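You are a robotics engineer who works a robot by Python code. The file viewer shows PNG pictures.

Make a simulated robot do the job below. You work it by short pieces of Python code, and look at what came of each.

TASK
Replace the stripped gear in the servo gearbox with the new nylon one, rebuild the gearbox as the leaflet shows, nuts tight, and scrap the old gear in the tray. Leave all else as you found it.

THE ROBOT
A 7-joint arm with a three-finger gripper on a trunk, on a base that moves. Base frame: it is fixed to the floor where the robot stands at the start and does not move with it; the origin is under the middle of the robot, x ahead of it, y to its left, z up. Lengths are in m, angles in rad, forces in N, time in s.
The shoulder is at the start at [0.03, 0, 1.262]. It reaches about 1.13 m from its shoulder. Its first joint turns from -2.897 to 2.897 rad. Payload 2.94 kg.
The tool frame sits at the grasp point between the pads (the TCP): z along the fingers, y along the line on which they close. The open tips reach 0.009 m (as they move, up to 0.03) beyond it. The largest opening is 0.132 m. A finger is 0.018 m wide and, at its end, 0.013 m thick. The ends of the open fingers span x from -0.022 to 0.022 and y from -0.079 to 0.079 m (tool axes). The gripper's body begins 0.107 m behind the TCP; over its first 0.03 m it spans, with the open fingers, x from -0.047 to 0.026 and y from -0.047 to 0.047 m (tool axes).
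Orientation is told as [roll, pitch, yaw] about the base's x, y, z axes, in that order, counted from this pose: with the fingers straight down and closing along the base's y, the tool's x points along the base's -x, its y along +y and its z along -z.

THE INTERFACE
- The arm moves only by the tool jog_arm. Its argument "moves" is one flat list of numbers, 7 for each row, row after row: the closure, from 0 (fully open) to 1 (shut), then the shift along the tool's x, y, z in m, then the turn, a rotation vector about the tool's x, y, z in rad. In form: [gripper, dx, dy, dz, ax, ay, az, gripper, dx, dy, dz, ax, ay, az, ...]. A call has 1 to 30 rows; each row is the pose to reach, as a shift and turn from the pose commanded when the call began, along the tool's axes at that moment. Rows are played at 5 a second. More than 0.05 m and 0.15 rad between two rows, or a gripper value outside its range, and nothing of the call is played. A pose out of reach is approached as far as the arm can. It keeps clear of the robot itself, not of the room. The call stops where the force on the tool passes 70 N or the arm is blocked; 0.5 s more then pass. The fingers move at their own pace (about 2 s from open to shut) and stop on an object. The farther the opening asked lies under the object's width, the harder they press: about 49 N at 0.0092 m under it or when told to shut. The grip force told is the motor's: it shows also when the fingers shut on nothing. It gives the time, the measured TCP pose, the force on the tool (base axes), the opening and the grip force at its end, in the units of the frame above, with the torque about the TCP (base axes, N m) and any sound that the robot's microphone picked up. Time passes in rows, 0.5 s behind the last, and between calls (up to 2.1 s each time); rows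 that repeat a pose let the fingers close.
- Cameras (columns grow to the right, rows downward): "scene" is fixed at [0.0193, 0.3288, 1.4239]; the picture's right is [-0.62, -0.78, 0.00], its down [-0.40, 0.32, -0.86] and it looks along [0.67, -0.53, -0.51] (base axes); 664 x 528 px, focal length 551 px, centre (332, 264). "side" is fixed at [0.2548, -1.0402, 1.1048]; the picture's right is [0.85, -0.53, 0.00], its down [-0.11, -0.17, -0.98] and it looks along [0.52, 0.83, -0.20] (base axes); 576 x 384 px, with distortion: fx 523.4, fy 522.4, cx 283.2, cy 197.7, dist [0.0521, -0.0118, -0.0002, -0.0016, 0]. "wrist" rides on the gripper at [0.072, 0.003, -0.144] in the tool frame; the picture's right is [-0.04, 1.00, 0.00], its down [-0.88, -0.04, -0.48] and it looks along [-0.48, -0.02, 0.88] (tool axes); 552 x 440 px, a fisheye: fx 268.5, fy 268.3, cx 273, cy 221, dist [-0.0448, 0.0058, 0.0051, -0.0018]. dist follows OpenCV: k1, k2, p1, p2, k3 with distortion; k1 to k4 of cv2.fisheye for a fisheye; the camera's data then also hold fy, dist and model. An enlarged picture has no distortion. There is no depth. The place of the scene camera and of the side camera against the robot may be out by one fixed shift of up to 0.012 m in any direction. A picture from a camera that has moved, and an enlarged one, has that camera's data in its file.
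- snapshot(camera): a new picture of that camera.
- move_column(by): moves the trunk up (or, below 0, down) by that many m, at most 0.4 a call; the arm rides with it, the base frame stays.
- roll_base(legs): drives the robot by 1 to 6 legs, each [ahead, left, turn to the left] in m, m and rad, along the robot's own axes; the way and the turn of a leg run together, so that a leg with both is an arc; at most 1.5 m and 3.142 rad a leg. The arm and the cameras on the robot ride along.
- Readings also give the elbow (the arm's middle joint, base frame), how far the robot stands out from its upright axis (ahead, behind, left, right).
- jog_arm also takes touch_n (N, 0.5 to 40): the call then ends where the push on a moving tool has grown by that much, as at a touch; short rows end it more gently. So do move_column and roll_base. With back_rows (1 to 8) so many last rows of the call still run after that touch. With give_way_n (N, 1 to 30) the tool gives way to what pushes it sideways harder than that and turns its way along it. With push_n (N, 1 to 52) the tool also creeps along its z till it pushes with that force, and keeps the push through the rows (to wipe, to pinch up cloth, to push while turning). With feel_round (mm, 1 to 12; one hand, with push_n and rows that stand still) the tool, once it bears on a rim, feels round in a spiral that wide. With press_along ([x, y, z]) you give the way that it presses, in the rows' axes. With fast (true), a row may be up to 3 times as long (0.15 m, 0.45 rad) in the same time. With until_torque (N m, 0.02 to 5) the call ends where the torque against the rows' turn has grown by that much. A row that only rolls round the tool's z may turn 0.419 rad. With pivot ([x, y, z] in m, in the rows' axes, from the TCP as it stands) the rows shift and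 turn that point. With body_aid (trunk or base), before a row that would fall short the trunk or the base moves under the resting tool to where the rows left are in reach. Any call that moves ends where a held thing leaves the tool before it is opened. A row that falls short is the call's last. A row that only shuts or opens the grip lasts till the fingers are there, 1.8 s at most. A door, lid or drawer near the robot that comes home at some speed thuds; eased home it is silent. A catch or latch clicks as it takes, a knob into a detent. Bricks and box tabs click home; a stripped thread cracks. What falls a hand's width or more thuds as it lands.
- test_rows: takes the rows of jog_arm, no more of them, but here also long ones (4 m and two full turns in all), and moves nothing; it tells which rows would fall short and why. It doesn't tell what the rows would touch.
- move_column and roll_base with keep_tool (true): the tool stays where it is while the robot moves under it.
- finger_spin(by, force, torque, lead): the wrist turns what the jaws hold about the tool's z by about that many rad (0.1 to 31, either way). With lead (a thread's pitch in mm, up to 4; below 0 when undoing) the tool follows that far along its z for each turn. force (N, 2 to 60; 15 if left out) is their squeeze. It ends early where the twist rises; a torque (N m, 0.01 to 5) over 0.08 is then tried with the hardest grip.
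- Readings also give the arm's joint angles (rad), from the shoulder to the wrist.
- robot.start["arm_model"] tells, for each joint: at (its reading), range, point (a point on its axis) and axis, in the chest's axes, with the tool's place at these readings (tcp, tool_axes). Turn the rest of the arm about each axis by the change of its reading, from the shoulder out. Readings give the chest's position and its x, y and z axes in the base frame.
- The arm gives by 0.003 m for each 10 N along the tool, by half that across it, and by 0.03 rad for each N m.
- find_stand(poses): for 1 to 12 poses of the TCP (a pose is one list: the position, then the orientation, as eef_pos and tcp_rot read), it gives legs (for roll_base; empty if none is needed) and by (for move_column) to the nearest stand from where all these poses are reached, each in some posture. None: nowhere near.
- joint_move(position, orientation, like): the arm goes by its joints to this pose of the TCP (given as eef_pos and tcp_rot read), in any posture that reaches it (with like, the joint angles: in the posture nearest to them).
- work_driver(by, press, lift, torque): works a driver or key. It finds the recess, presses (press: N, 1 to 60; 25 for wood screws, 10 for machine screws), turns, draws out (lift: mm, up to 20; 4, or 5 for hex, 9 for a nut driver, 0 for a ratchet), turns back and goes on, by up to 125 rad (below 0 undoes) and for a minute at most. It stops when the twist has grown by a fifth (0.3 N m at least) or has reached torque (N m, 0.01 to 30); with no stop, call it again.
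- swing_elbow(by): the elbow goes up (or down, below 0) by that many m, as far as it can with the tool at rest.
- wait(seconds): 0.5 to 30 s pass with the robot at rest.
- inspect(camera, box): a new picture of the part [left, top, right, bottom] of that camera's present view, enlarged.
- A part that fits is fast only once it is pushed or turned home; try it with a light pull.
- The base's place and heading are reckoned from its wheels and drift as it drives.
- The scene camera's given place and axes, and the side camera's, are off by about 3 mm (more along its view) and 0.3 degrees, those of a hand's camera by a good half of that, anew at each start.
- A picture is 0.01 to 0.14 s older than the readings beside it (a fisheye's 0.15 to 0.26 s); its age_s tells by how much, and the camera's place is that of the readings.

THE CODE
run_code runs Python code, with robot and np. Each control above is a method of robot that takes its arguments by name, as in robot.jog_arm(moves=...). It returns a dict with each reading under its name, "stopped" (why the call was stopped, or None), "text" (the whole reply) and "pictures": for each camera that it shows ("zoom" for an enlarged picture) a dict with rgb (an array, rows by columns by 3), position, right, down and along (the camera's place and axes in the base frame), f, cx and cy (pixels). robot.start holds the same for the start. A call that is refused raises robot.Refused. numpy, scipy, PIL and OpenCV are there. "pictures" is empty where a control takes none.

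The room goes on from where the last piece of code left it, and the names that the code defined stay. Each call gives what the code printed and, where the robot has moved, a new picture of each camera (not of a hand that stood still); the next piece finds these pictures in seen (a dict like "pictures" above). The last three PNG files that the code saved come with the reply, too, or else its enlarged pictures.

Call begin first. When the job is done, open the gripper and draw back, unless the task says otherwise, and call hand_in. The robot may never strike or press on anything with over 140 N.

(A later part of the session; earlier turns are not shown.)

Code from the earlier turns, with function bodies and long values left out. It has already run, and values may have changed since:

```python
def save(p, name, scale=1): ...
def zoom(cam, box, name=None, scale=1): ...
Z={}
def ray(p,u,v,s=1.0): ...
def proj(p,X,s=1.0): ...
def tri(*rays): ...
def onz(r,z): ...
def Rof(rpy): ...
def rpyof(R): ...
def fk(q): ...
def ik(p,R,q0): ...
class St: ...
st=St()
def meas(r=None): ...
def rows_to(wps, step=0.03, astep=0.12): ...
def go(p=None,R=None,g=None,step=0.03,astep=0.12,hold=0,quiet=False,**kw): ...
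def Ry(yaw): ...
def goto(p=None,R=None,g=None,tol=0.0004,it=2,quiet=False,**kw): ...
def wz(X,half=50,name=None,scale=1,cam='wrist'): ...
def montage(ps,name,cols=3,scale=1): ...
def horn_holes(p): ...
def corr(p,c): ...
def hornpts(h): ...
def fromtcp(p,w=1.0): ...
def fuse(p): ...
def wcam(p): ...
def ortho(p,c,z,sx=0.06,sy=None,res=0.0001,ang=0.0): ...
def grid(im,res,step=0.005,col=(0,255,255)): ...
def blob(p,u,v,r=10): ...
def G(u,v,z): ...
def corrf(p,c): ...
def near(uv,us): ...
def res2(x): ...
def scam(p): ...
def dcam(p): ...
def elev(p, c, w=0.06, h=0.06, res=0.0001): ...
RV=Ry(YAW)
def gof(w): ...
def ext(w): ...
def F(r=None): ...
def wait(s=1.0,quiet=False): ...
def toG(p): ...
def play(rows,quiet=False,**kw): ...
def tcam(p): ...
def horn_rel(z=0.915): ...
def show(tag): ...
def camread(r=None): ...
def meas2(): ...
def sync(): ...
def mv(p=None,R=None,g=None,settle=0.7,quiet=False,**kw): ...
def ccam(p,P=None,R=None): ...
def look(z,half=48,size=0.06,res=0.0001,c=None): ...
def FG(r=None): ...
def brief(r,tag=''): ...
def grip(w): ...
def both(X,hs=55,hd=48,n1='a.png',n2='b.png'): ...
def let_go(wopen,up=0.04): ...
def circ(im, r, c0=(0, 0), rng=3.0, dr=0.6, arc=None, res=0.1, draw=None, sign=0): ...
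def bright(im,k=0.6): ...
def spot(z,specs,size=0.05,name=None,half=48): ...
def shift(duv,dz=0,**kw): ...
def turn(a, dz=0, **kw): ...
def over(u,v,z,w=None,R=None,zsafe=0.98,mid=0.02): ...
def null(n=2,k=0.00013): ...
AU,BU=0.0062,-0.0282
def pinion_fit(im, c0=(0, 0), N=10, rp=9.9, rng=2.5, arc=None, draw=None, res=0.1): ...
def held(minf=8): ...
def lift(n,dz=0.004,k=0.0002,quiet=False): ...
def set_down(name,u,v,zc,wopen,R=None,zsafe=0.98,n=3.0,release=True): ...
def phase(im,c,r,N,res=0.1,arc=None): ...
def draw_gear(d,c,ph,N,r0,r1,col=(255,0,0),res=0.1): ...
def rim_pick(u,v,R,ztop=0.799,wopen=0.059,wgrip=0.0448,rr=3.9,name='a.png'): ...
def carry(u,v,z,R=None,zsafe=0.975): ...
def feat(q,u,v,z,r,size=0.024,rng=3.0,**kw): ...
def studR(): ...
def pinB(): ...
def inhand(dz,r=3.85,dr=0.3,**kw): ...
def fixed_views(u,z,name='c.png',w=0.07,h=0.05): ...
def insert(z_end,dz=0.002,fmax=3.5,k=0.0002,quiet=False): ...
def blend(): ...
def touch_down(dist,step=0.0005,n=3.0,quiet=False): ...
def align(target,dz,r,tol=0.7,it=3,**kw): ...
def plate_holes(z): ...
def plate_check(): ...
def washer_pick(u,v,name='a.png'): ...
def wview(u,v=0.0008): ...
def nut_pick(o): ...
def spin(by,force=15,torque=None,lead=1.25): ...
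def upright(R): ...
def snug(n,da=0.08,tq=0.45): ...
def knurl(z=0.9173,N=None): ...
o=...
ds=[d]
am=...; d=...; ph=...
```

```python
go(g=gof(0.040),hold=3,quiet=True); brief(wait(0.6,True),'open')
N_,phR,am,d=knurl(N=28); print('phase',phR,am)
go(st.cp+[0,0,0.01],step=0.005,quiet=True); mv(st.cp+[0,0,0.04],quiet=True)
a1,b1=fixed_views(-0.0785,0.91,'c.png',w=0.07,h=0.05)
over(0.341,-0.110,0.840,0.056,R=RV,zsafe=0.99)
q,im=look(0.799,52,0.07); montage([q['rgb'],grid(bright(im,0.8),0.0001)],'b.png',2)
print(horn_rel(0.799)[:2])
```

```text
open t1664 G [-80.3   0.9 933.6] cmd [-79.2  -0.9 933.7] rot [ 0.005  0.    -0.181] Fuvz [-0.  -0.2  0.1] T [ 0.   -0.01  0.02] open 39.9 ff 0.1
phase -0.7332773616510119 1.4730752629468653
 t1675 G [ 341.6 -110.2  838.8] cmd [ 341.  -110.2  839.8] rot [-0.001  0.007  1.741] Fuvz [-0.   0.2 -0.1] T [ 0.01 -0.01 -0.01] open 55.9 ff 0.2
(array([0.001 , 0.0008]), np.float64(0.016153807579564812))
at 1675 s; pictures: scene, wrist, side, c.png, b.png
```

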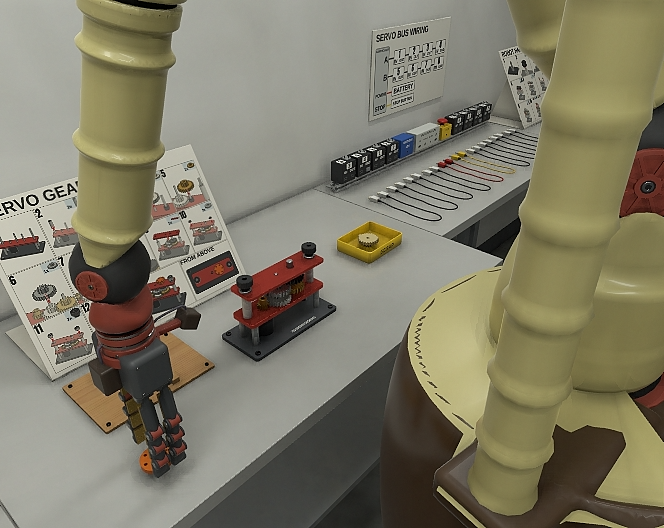

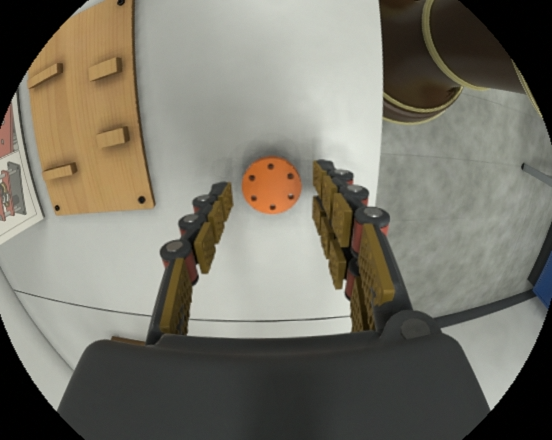

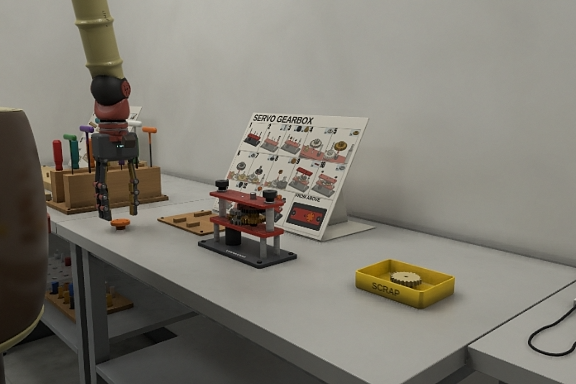

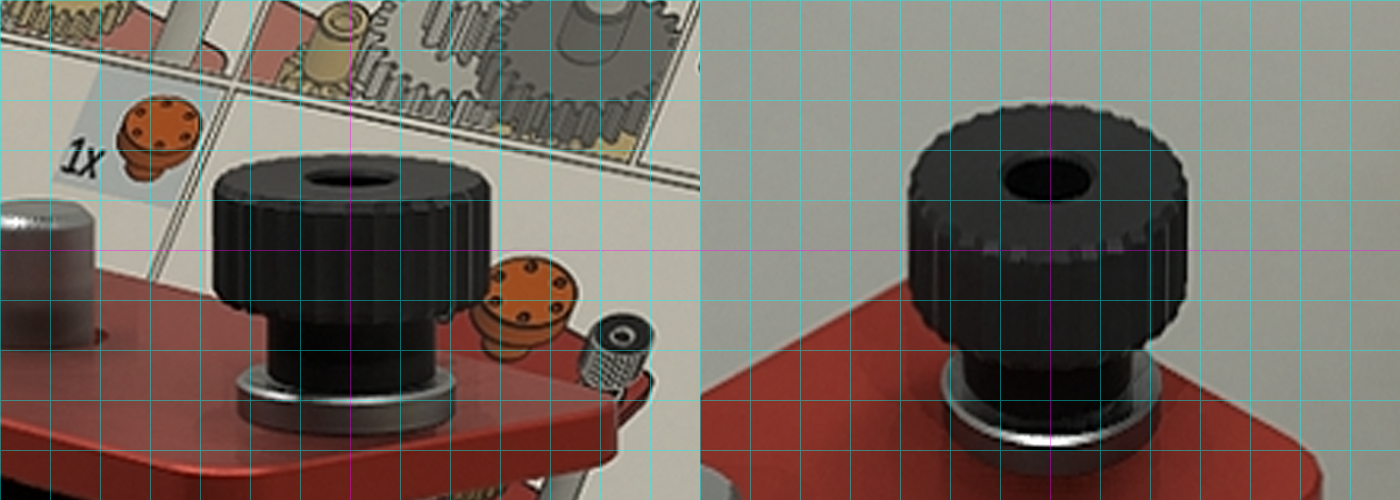

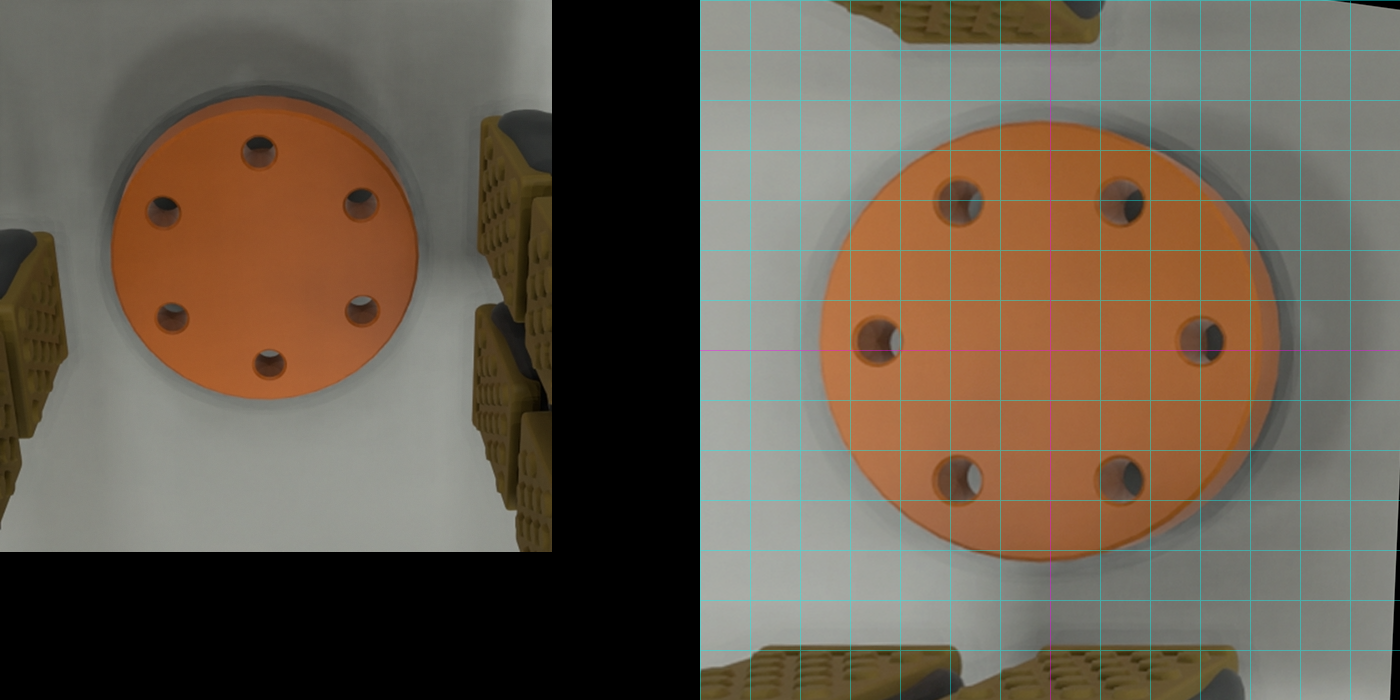

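```python
e,rr,q=horn_rel(0.799)
t=toG(st.cp)[:2]+e*0.7
mv(G(t[0],t[1],0.8165),RV,step=0.005,touch_n=5)
e,rr,q=horn_rel(0.799); print(e*1000,rr)
if np.linalg.norm(e)>0.0009: shift(e*500); e,rr,q=horn_rel(0.799); print(e*1000,rr)
grip(0.036); zh0=st.cp[2]
e0,rr,q0=horn_rel(0.799); print(e0*1000,rr)
go(st.cp+[0,0,0.008],step=0.002,hold=3,quiet=True); brief(wait(1.0,True),'lifted'); held()
e1,rr,q1=horn_rel(0.807); print(e1*1000,rr)
montage([q0['rgb'],q1['rgb']],'a.png',2)
```

```text
t1678 G [ 341.  -110.1  815.3] cmd [ 341.7 -109.8  816.4] rot [0.003 0.002 1.741] Fuvz [0.1 0.  0.2] T [-0.02  0.    0.01] open 55.9 ff 0.1
[-0.9081  0.4927] 0.01608692319767686
[-1.1061  0.6903] 0.016058970281453092
grip t1681 G [ 341.2 -109.8  815.6] cmd [ 341.3 -109.6  816.3] rot [0.005 0.002 1.741] Fuvz [-0.3  0.1  0.3] T [0.02 0.01 0.01] open 43.3 ff 28.0
[-1.5338  0.0853] 0.01604543735661986
lifted t1684 G [ 342.7 -111.1  824.2] cmd [ 341.3 -109.6  824.3] rot [0.005 0.002 1.741] Fuvz [-0.2  0.1 -0.2] T [ 0.01 -0.03  0.03] open 43.3 ff 28.8
[-1.3092  0.0456] 0.016052630835353993
at 1684 s; pictures: scene, wrist, side, a.png
```

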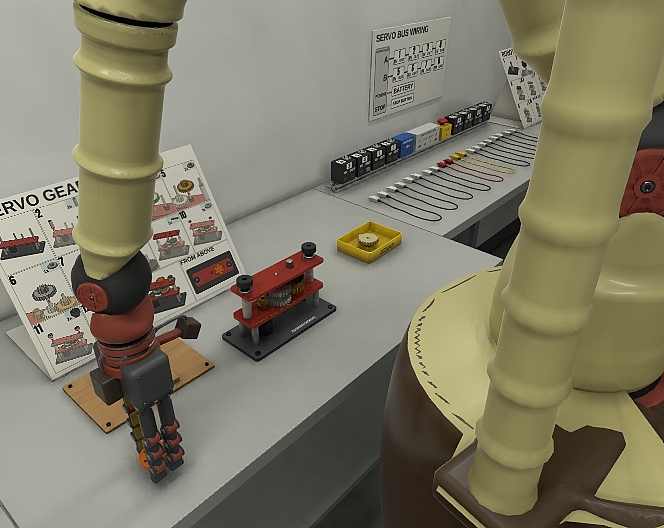

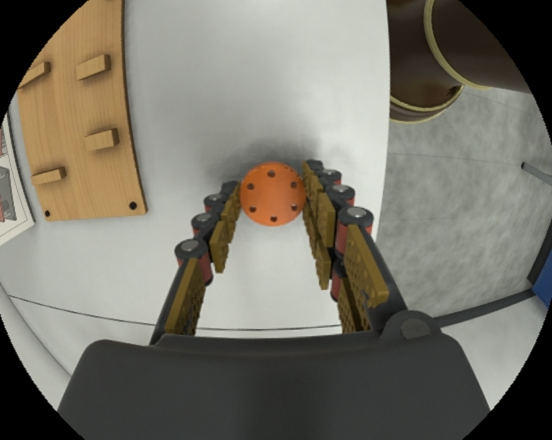

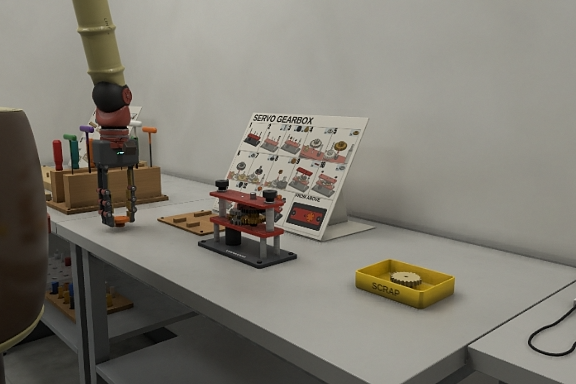

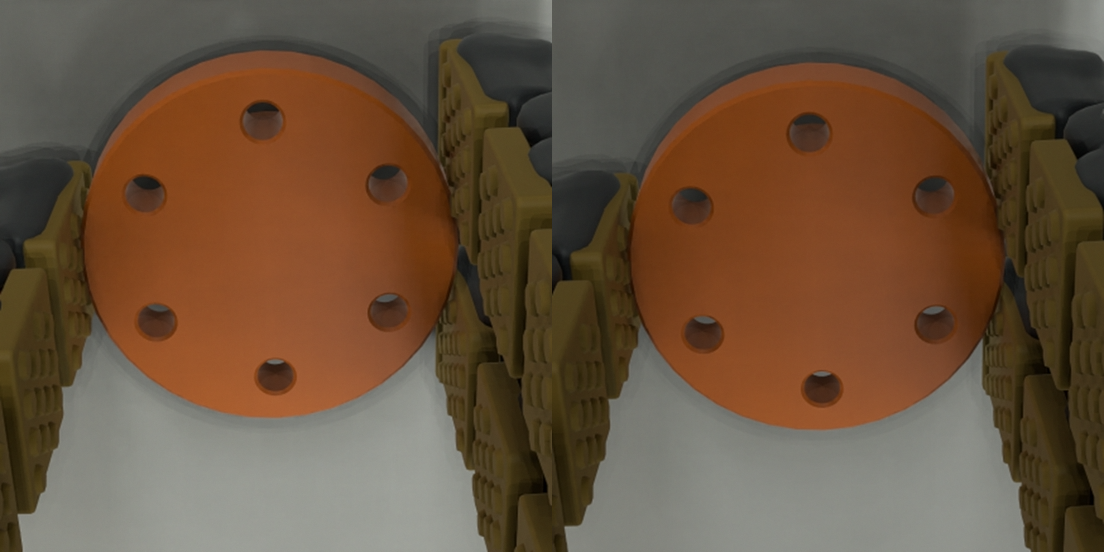

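```python
carry(BU+0.0012,0.0007,0.9475,zsafe=0.99)
def horn_err():
    e,rr,q=horn_rel(st.cp[2]-0.0173); ph=(toG(q['ax'])[:2]+e)*1000
    pR,rR,dR=feat(ccam(wz(G(-0.0785,0.0008,0.9173),46)),-0.0785,0.0008,0.9173,4.9,dr=0.3)
    err=pR+[50.3,0]-ph; print('horn',ph.round(2),round(rr*1000,2),'nutR',pR.round(2),rR,'err',err.round(2)); return err,dR,q
err,dR,q=horn_err(); montage([q['rgb'],dR],'a.png',2)
a1,b1=fixed_views(BU,0.912,'c.png',w=0.08,h=0.05)
```

```text
t1694 G [-26.3   1.7 947.8] cmd [-27.    0.8 947.5] rot [0.    0.    1.744] Fuvz [ 0.3  0.1 -0.2] T [-0.02  0.    0.  ] open 43.3 ff 28.7
horn [-28.21   0.78] 16.04 nutR [-78.9    0.95] 4.950000000000001 err [-0.39  0.17]
at 1694 s; pictures: scene, wrist, side, a.png, c.png
```

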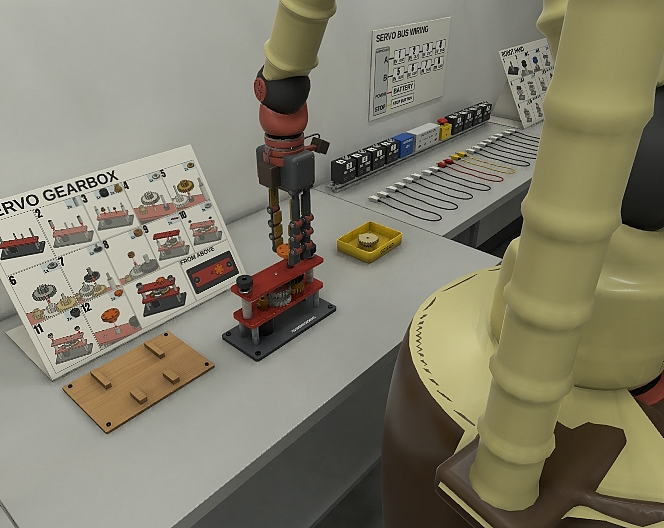

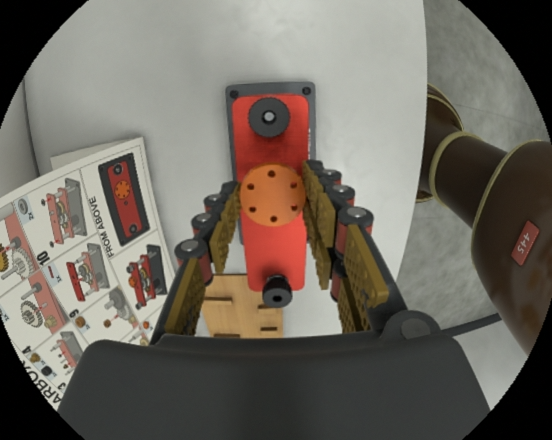

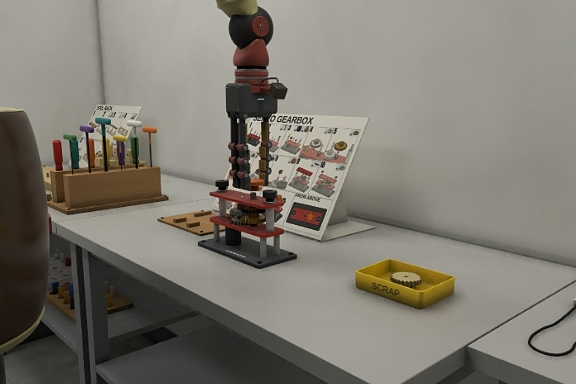

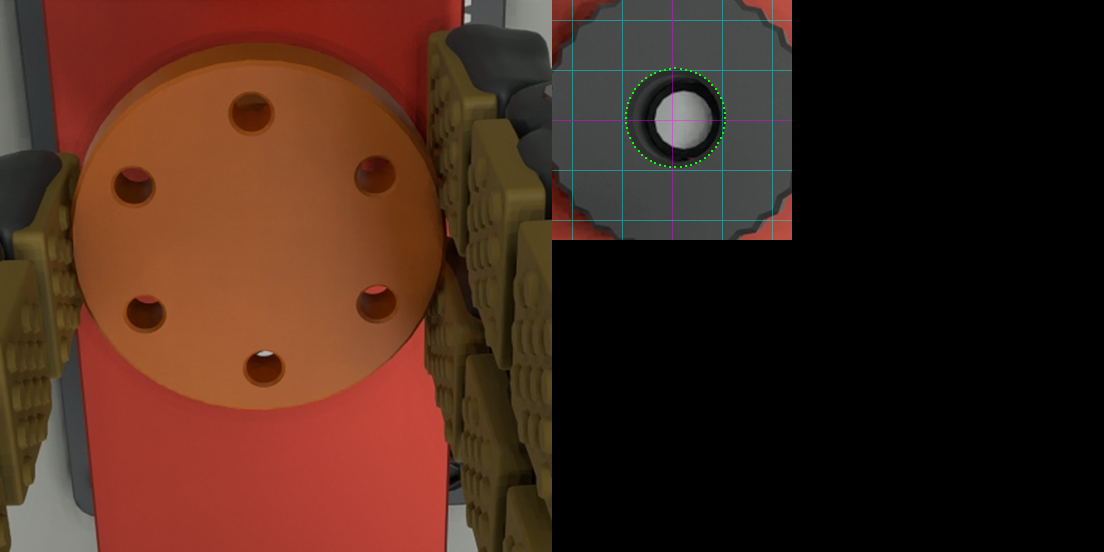

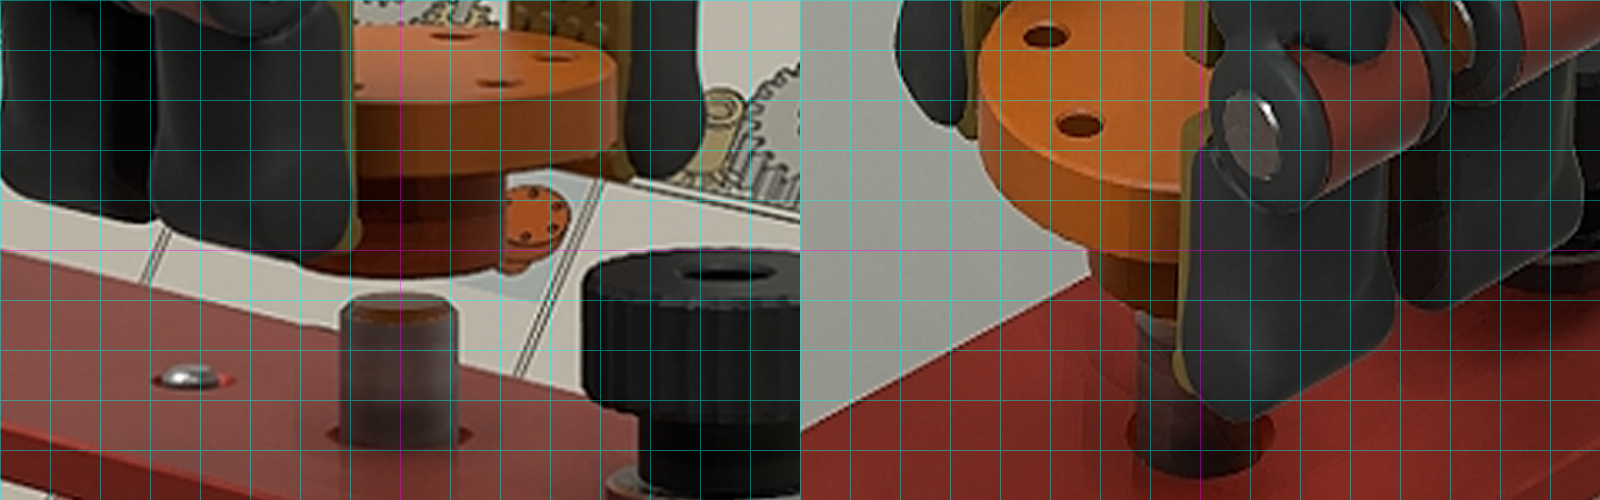

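```python
shift([-0.2,0.1])
ok=insert(0.9310,dz=0.0012,fmax=4)
a1,b1=fixed_views(BU,0.908,'c.png',w=0.08,h=0.05)
```

```text
t1697 G [-27.1   1.6 946.8] cmd [-27.2   0.8 946.3] rot [0.    0.    1.744] Fuvz [ 0.3 -0.   0.1] T [ 0.01 -0.01 -0.01] open 43.3 ff 28.4
 t1698 G [-26.9   2.9 944.6] cmd [-27.2   0.8 945.1] rot [0.    0.    1.744] Fuvz [-0.2 -0.2 -0.4] T [ 0.    0.02 -0.02] open 43.3 ff 28.2
 t1699 G [-27.7   1.2 943.3] cmd [-27.2   0.8 943.9] rot [0.    0.    1.744] Fuvz [ 0.3  0.3 -0.1] T [-0.01 -0.06  0.  ] open 43.3 ff 28.8
 t1700 G [-27.7   1.2 943.3] cmd [-27.2   0.8 942.7] rot [0.    0.    1.744] Fuvz [ 0.1  0.2 -0.1] T [ 0.02 -0.01 -0.05] open 43.3 ff 28.0
 t1701 G [-27.2   0.7 941.1] cmd [-27.2   0.8 941.5] rot [0.    0.    1.744] Fuvz [-0.  -0.1  0.4] T [ 0.04  0.02 -0.02] open 43.3 ff 28.6
 t1702 G [-26.2   0.6 939.3] cmd [-27.2   0.8 940.3] rot [0.    0.    1.744] Fuvz [ 0.4 -0.9  0.4] T [-0.01  0.01  0.  ] open 43.3 ff 28.3
 t1703 G [-26.6   1.4 938.9] cmd [-27.2   0.8 939.1] rot [ 0.001 -0.002  1.743] Fuvz [ 1.3 -1.6  0.4] T [-0.01  0.06 -0.04] open 43.3 ff 27.8
 t1704 G [-26.9   1.1 938.4] cmd [-27.    0.5 937.9] rot [ 0.    -0.004  1.743] Fuvz [ 1.4 -0.4  0.8] T [ 0.1   0.   -0.02] open 43.3 ff 27.8
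 t1706 G [-27.8   1.9 937.1] cmd [-26.7   0.4 936.7] rot [ 0.    -0.002  1.743] Fuvz [-0.2 -1.1 -0.6] T [-0.03 -0.01  0.01] open 43.3 ff 28.6
 t1707 G [-27.2   0.8 935.7] cmd [-26.7   0.2 935.5] rot [ 0.    -0.002  1.743] Fuvz [-0.8 -0.2  0.6] T [-0.03  0.   -0.01] open 43.3 ff 27.8
 t1708 G [-27.2  -0.5 935.7] cmd [-26.7   0.2 934.3] rot [ 0.    -0.002  1.743] Fuvz [-1.1 -0.3  0.2] T [-0.02  0.02  0.01] open 43.3 ff 27.2
 t1709 G [-25.9   1.7 932.1] cmd [-26.9   0.2 933.1] rot [ 0.    -0.002  1.743] Fuvz [-0.4 -0.8  0. ] T [-0.01  0.04  0.01] open 43.3 ff 28.4
 t1710 G [-27.2   1.1 932. ] cmd [-26.9   0.2 931.9] rot [ 0.    -0.002  1.743] Fuvz [-0.2 -0.3  0.2] T [-0.02  0.01  0.02] open 43.3 ff 27.8
 t1711 G [-27.5   1.  931.5] cmd [-26.9   0.2 931. ] rot [ 0.001 -0.002  1.743] Fuvz [-0.  -1.1  2.9] T [-0.02  0.08  0.  ] open 43.3 ff 28.4
    >> heard: snap
at 1711 s; pictures: scene, wrist, side, c.png
```

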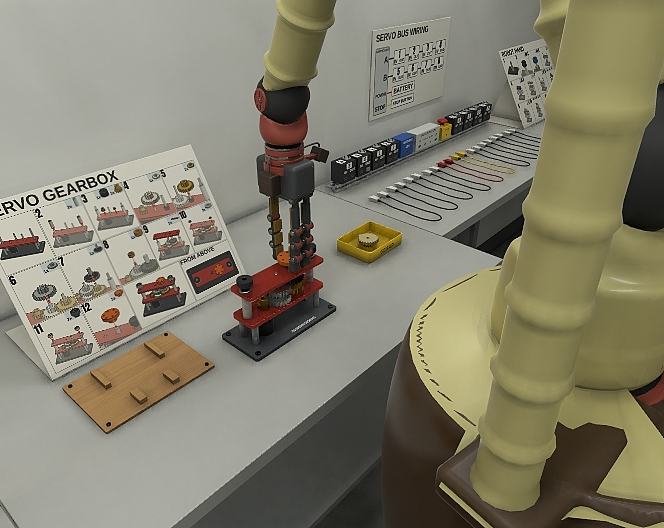

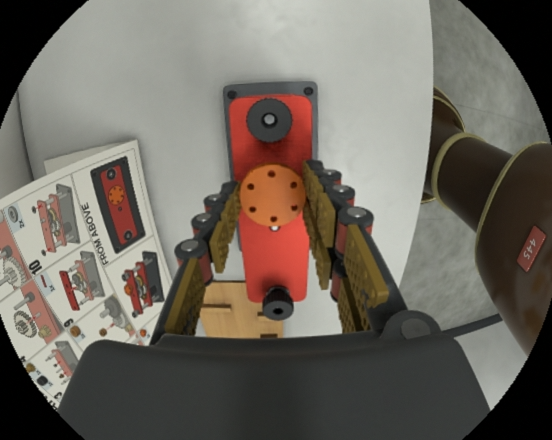

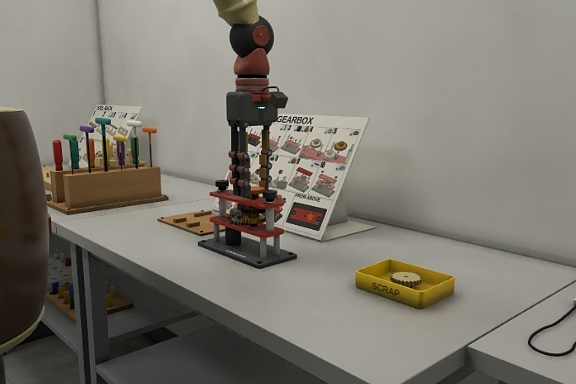

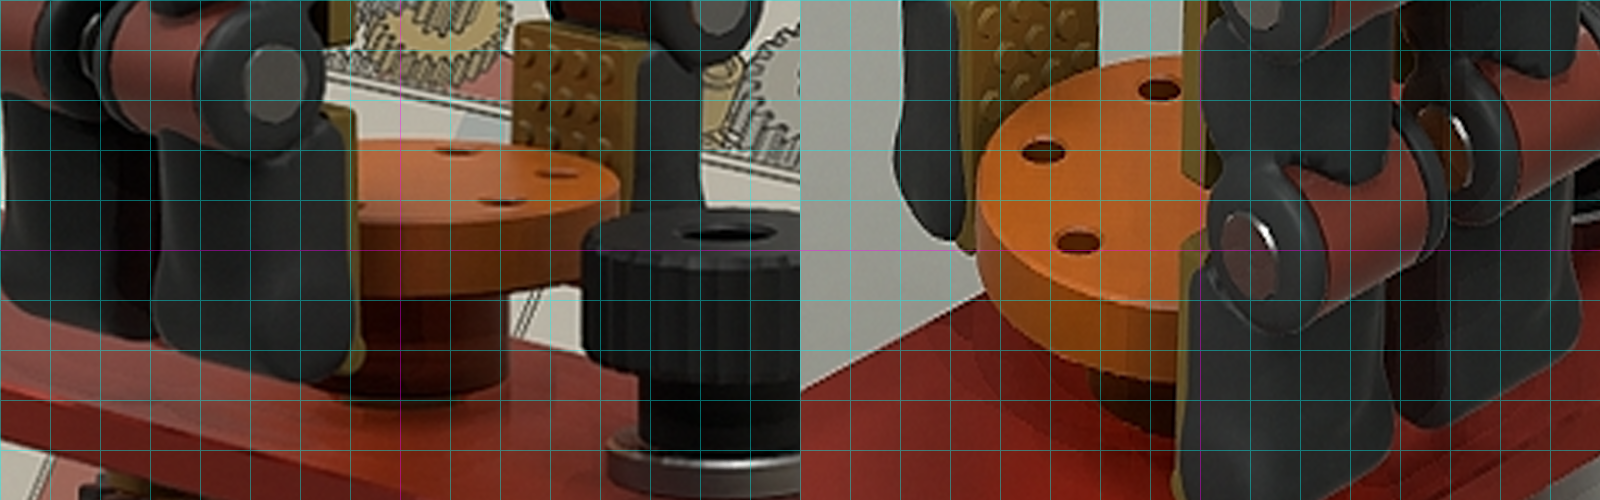

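```python
for i in range(4):
    r=go(st.cp-[0,0,0.0007],step=0.0007,hold=3,quiet=True); r=wait(0.5,True); brief(r,'push')
    if F()[2]>7: break
for i in range(12):
    r=go(st.cp+[0,0,0.0006],step=0.0006,hold=2,quiet=True); 
    for l in r['text'].split('\n'):
        if 'heard' in l: print(l)
    r=wait(0.5,True); brief(r,'pull')
    if F()[2]<-2.2 or st.cp[2]>0.9345: break
a1,b1=fixed_views(BU,0.908,'c.png',w=0.08,h=0.05)
```

```text
push t1712 G [-27.5   1.1 931.5] cmd [-26.9   0.2 930.3] rot [ 0.001 -0.002  1.743] Fuvz [-0.2 -1.3  2.7] T [-0.06  0.1   0.01] open 43.3 ff 28.0
push t1714 G [-27.5   1.1 931.5] cmd [-26.9   0.2 929.6] rot [ 0.001 -0.002  1.743] Fuvz [-0.4 -1.7  3. ] T [-0.02  0.07  0.02] open 43.3 ff 28.4
push t1715 G [-27.4   1.  931.5] cmd [-26.9   0.2 928.9] rot [0.    0.    1.743] Fuvz [-0.7 -0.9  3.9] T [-0.05  0.02  0.04] open 43.3 ff 28.8
push t1716 G [-27.2   1.6 931.6] cmd [-26.9   0.2 928.2] rot [ 0.003 -0.002  1.743] Fuvz [ 0.8 -2.2  8.7] T [-0.02  0.11  0.01] open 43.3 ff 28.0
pull t1718 G [-27.1   1.5 931.7] cmd [-26.9   0.2 928.8] rot [0.001 0.    1.743] Fuvz [-0.5 -1.9  5.8] T [-0.04  0.13  0.  ] open 43.3 ff 28.7
pull t1719 G [-27.    1.4 931.7] cmd [-26.9   0.2 929.4] rot [0.    0.    1.743] Fuvz [-0.7 -1.   3.6] T [-0.04  0.1  -0.02] open 43.3 ff 27.8
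pull t1720 G [-27.    1.3 931.7] cmd [-26.9   0.2 930. ] rot [0.    0.    1.743] Fuvz [-1.1 -0.5  3.9] T [-0.07  0.09 -0.02] open 43.3 ff 28.7
pull t1721 G [-27.1   1.5 931.7] cmd [-26.9   0.2 930.6] rot [ 0.001 -0.002  1.743] Fuvz [ 0.3 -1.2  2. ] T [-0.03  0.1  -0.03] open 43.3 ff 28.1
pull t1722 G [-26.8   1.2 931.9] cmd [-26.9   0.2 931.2] rot [0.    0.    1.743] Fuvz [-1.2 -0.2 -0.7] T [-0.03 -0.01  0.  ] open 43.3 ff 27.9
pull t1724 G [-26.8   1.2 931.9] cmd [-26.9   0.2 931.8] rot [ 0.    -0.002  1.743] Fuvz [-0.3  0.1 -1. ] T [-0.05 -0.05  0.02] open 43.3 ff 27.8
pull t1725 G [-27.1   1.4 931.9] cmd [-26.9   0.2 932.4] rot [ 0.    -0.002  1.743] Fuvz [ 0.1 -0.4 -1.1] T [ 0.03  0.02 -0.01] open 42.6 ff 28.0
pull t1726 G [-28.1   1.2 932. ] cmd [-26.9   0.2 933. ] rot [0.    0.    1.743] Fuvz [-0.6  0.3 -2.5] T [-0.02  0.07  0.02] open 42.6 ff 28.6
at 1726 s; pictures: scene, wrist, side, c.png
```

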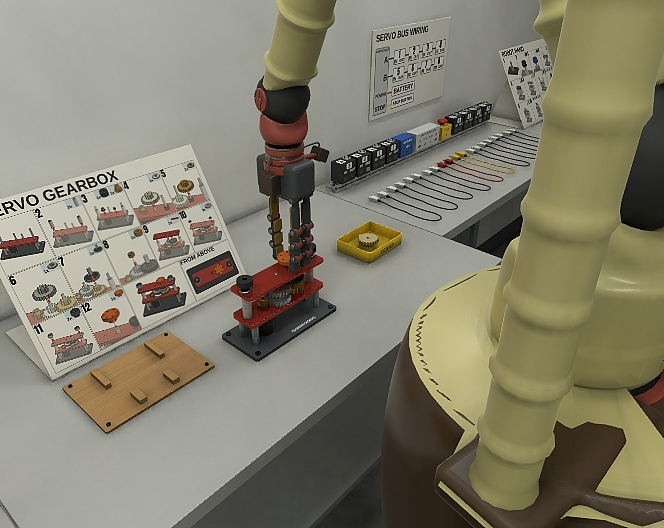

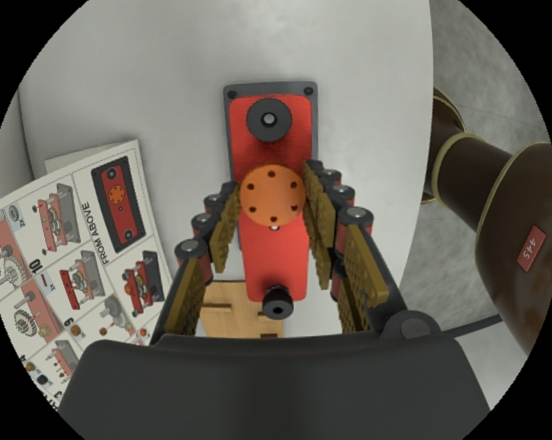

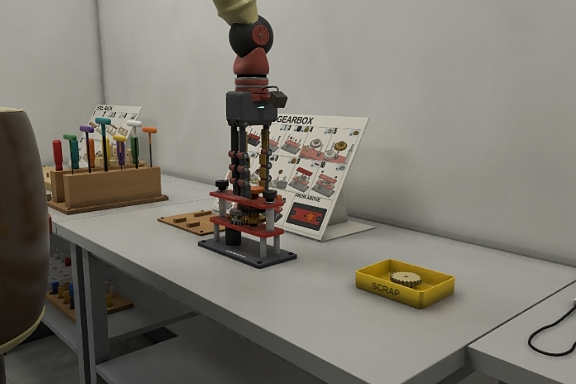

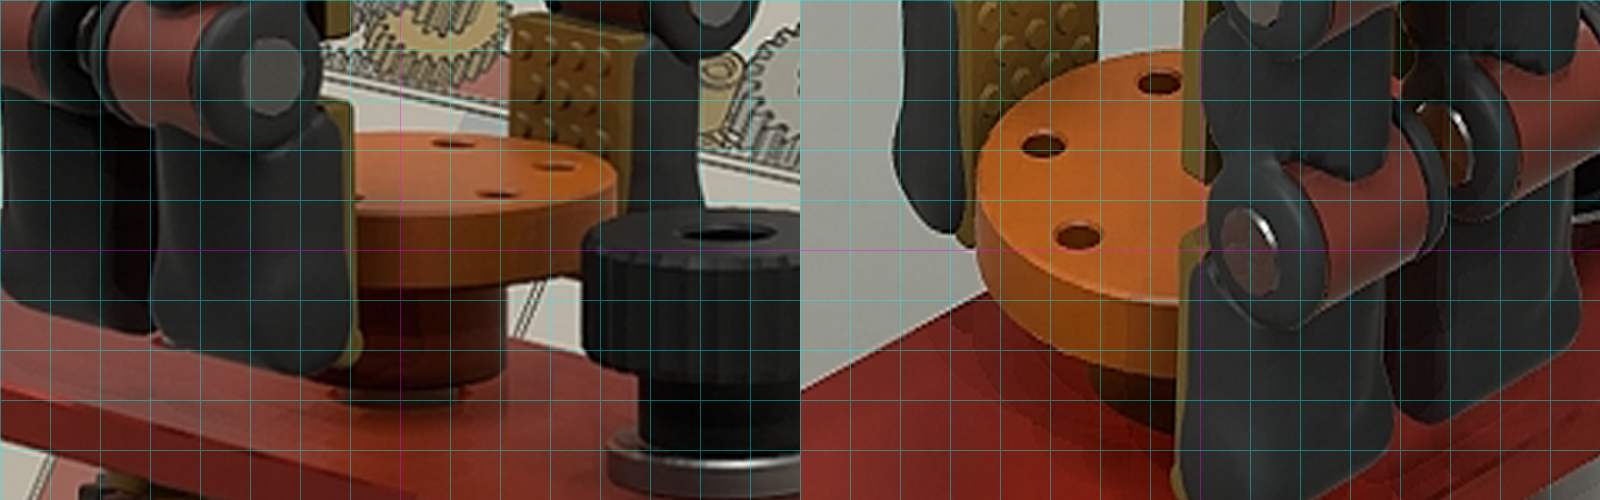

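```python
r=go(G(-0.0270,0.0002,0.9302),step=0.0007,hold=3); wait(0.6)
let_go(0.058,0.06)
a1,b1=fixed_views(BU,0.908,'c.png',w=0.08,h=0.05)
mv(G(0.0,-0.04,1.06),RV,quiet=True)
s1=zoom('scene',[222,236,333,324]); d1=zoom('side',[200,176,296,240])
def rgb(x): return x['rgb'] if isinstance(x,dict) else x
montage([rgb(Z['s1']),s1['rgb']],'a.png',2,1.2); montage([rgb(Z['d1']),d1['rgb']],'b.png',2,1.4)
```

```text
t1728 G [-26.5  -0.5 932. ] cmd [-27.    0.2 930.2] rot [ 0.001 -0.002  1.743] Fuvz [-0.4 -0.7  1.1] T [0.   0.07 0.03] open 43.0 ff 29.0
wait t1728 G [-26.5  -0.5 932. ] cmd [-27.    0.2 930.2] rot [ 0.001 -0.002  1.743] Fuvz [-0.1 -1.   2.1] T [-0.05  0.09  0.03] open 43.0 ff 28.5
open t1730 G [-25.1  -0.7 931.1] cmd [-27.    0.2 930.2] rot [ 0.001 -0.002  1.743] Fuvz [-0.2  0.2  0.2] T [ 0.   -0.02 -0.01] open 57.7 ff 0.1
at 1735 s; pictures: scene, wrist, side, c.png, a.png, b.png
```

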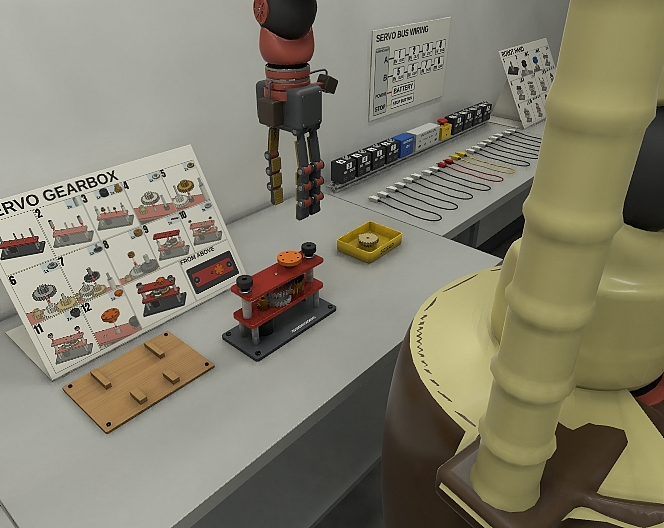

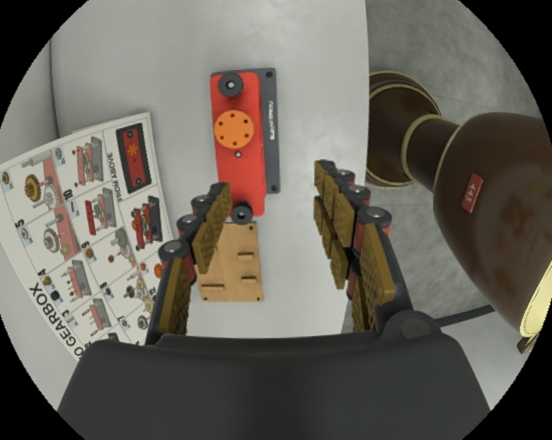

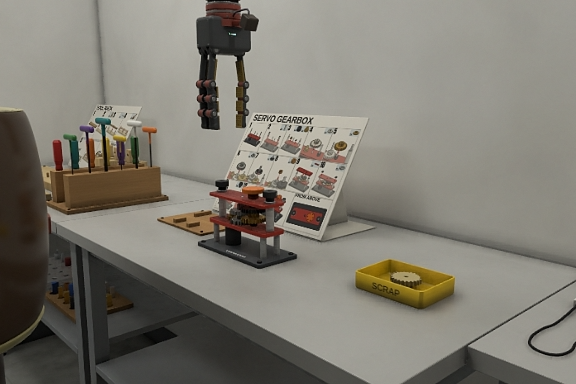

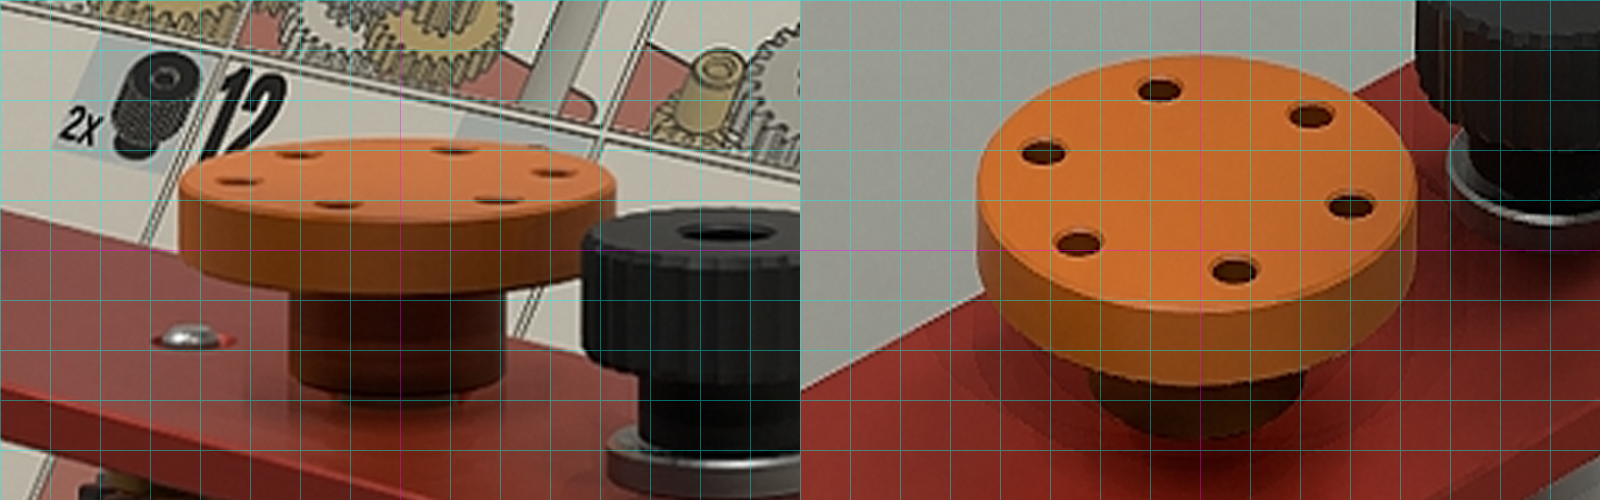

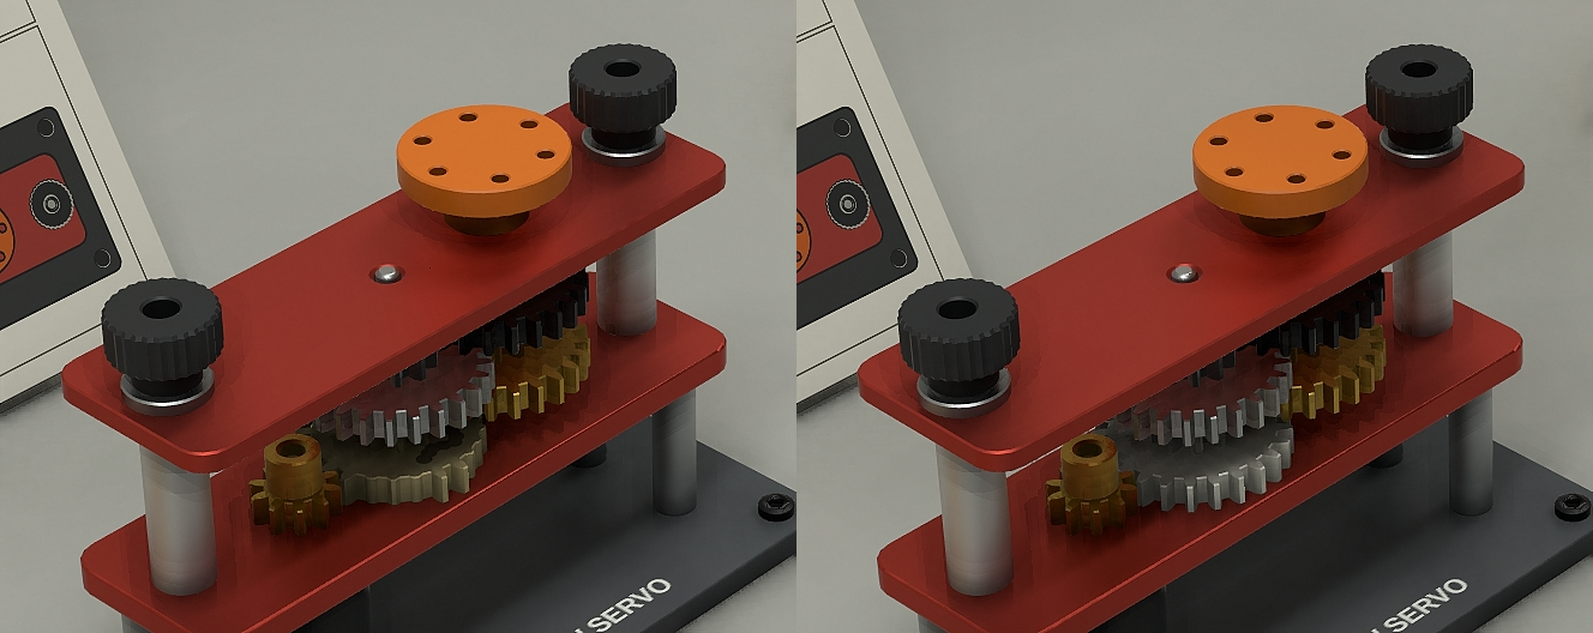

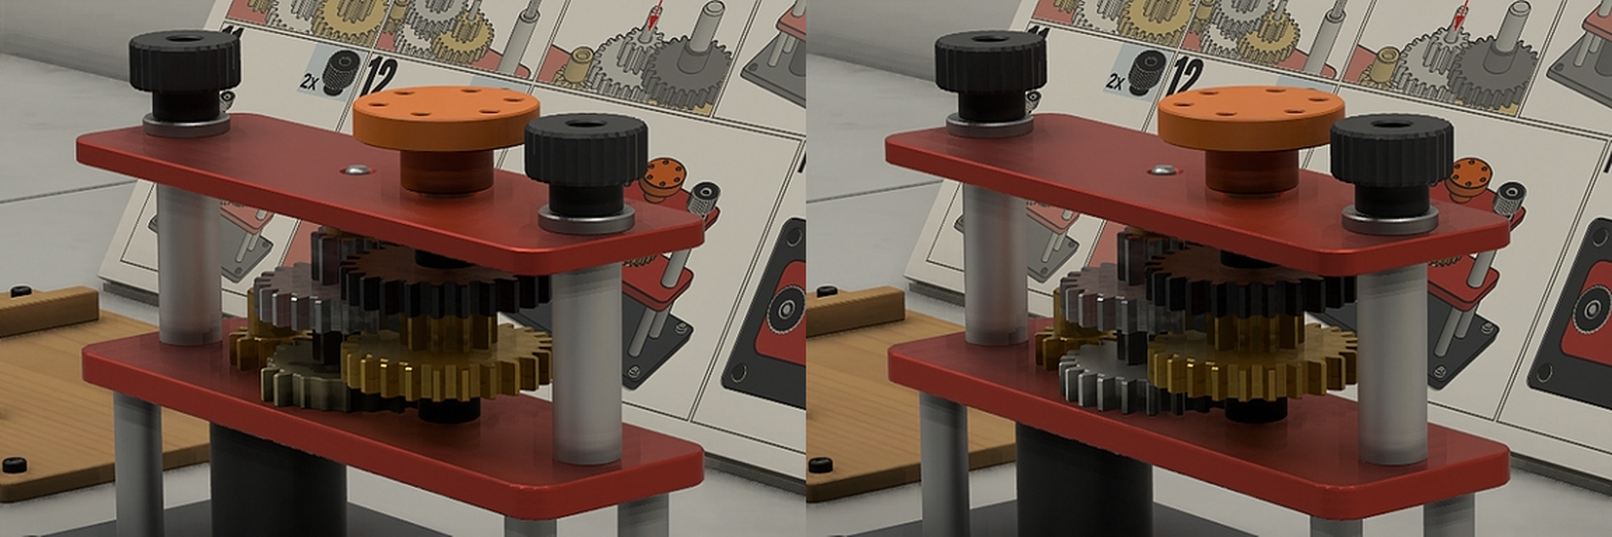

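```python
mv(G(0.0,-0.16,1.10),RV,0.0,quiet=True); brief(wait(3.0,True))
sc=robot.snapshot(camera='scene')['pictures']['scene']; sd=robot.snapshot(camera='side')['pictures']['side']
s0=robot.start['pictures']
montage([s0['scene']['rgb'],sc['rgb'],s0['side']['rgb'],sd['rgb']],'a.png',2)
t1=zoom('scene',[325,205,415,277]); t2=zoom('side',[345,245,465,325])
montage([t1['rgb'],t2['rgb']],'b.png',2)
l1=zoom('scene',[0,135,260,385],'c.png',1.8)
```

```text
t1741 G [  -0.2 -160.9 1100.8] cmd [  -0.1 -160.1 1100.2] rot [-0.002  0.002  1.743] Fuvz [-0.  -0.1 -0.1] T [ 0.02 -0.02 -0.01] open 132.1 ff 0.1
at 1741 s; pictures: scene, wrist, side, a.png, b.png, c.png
```

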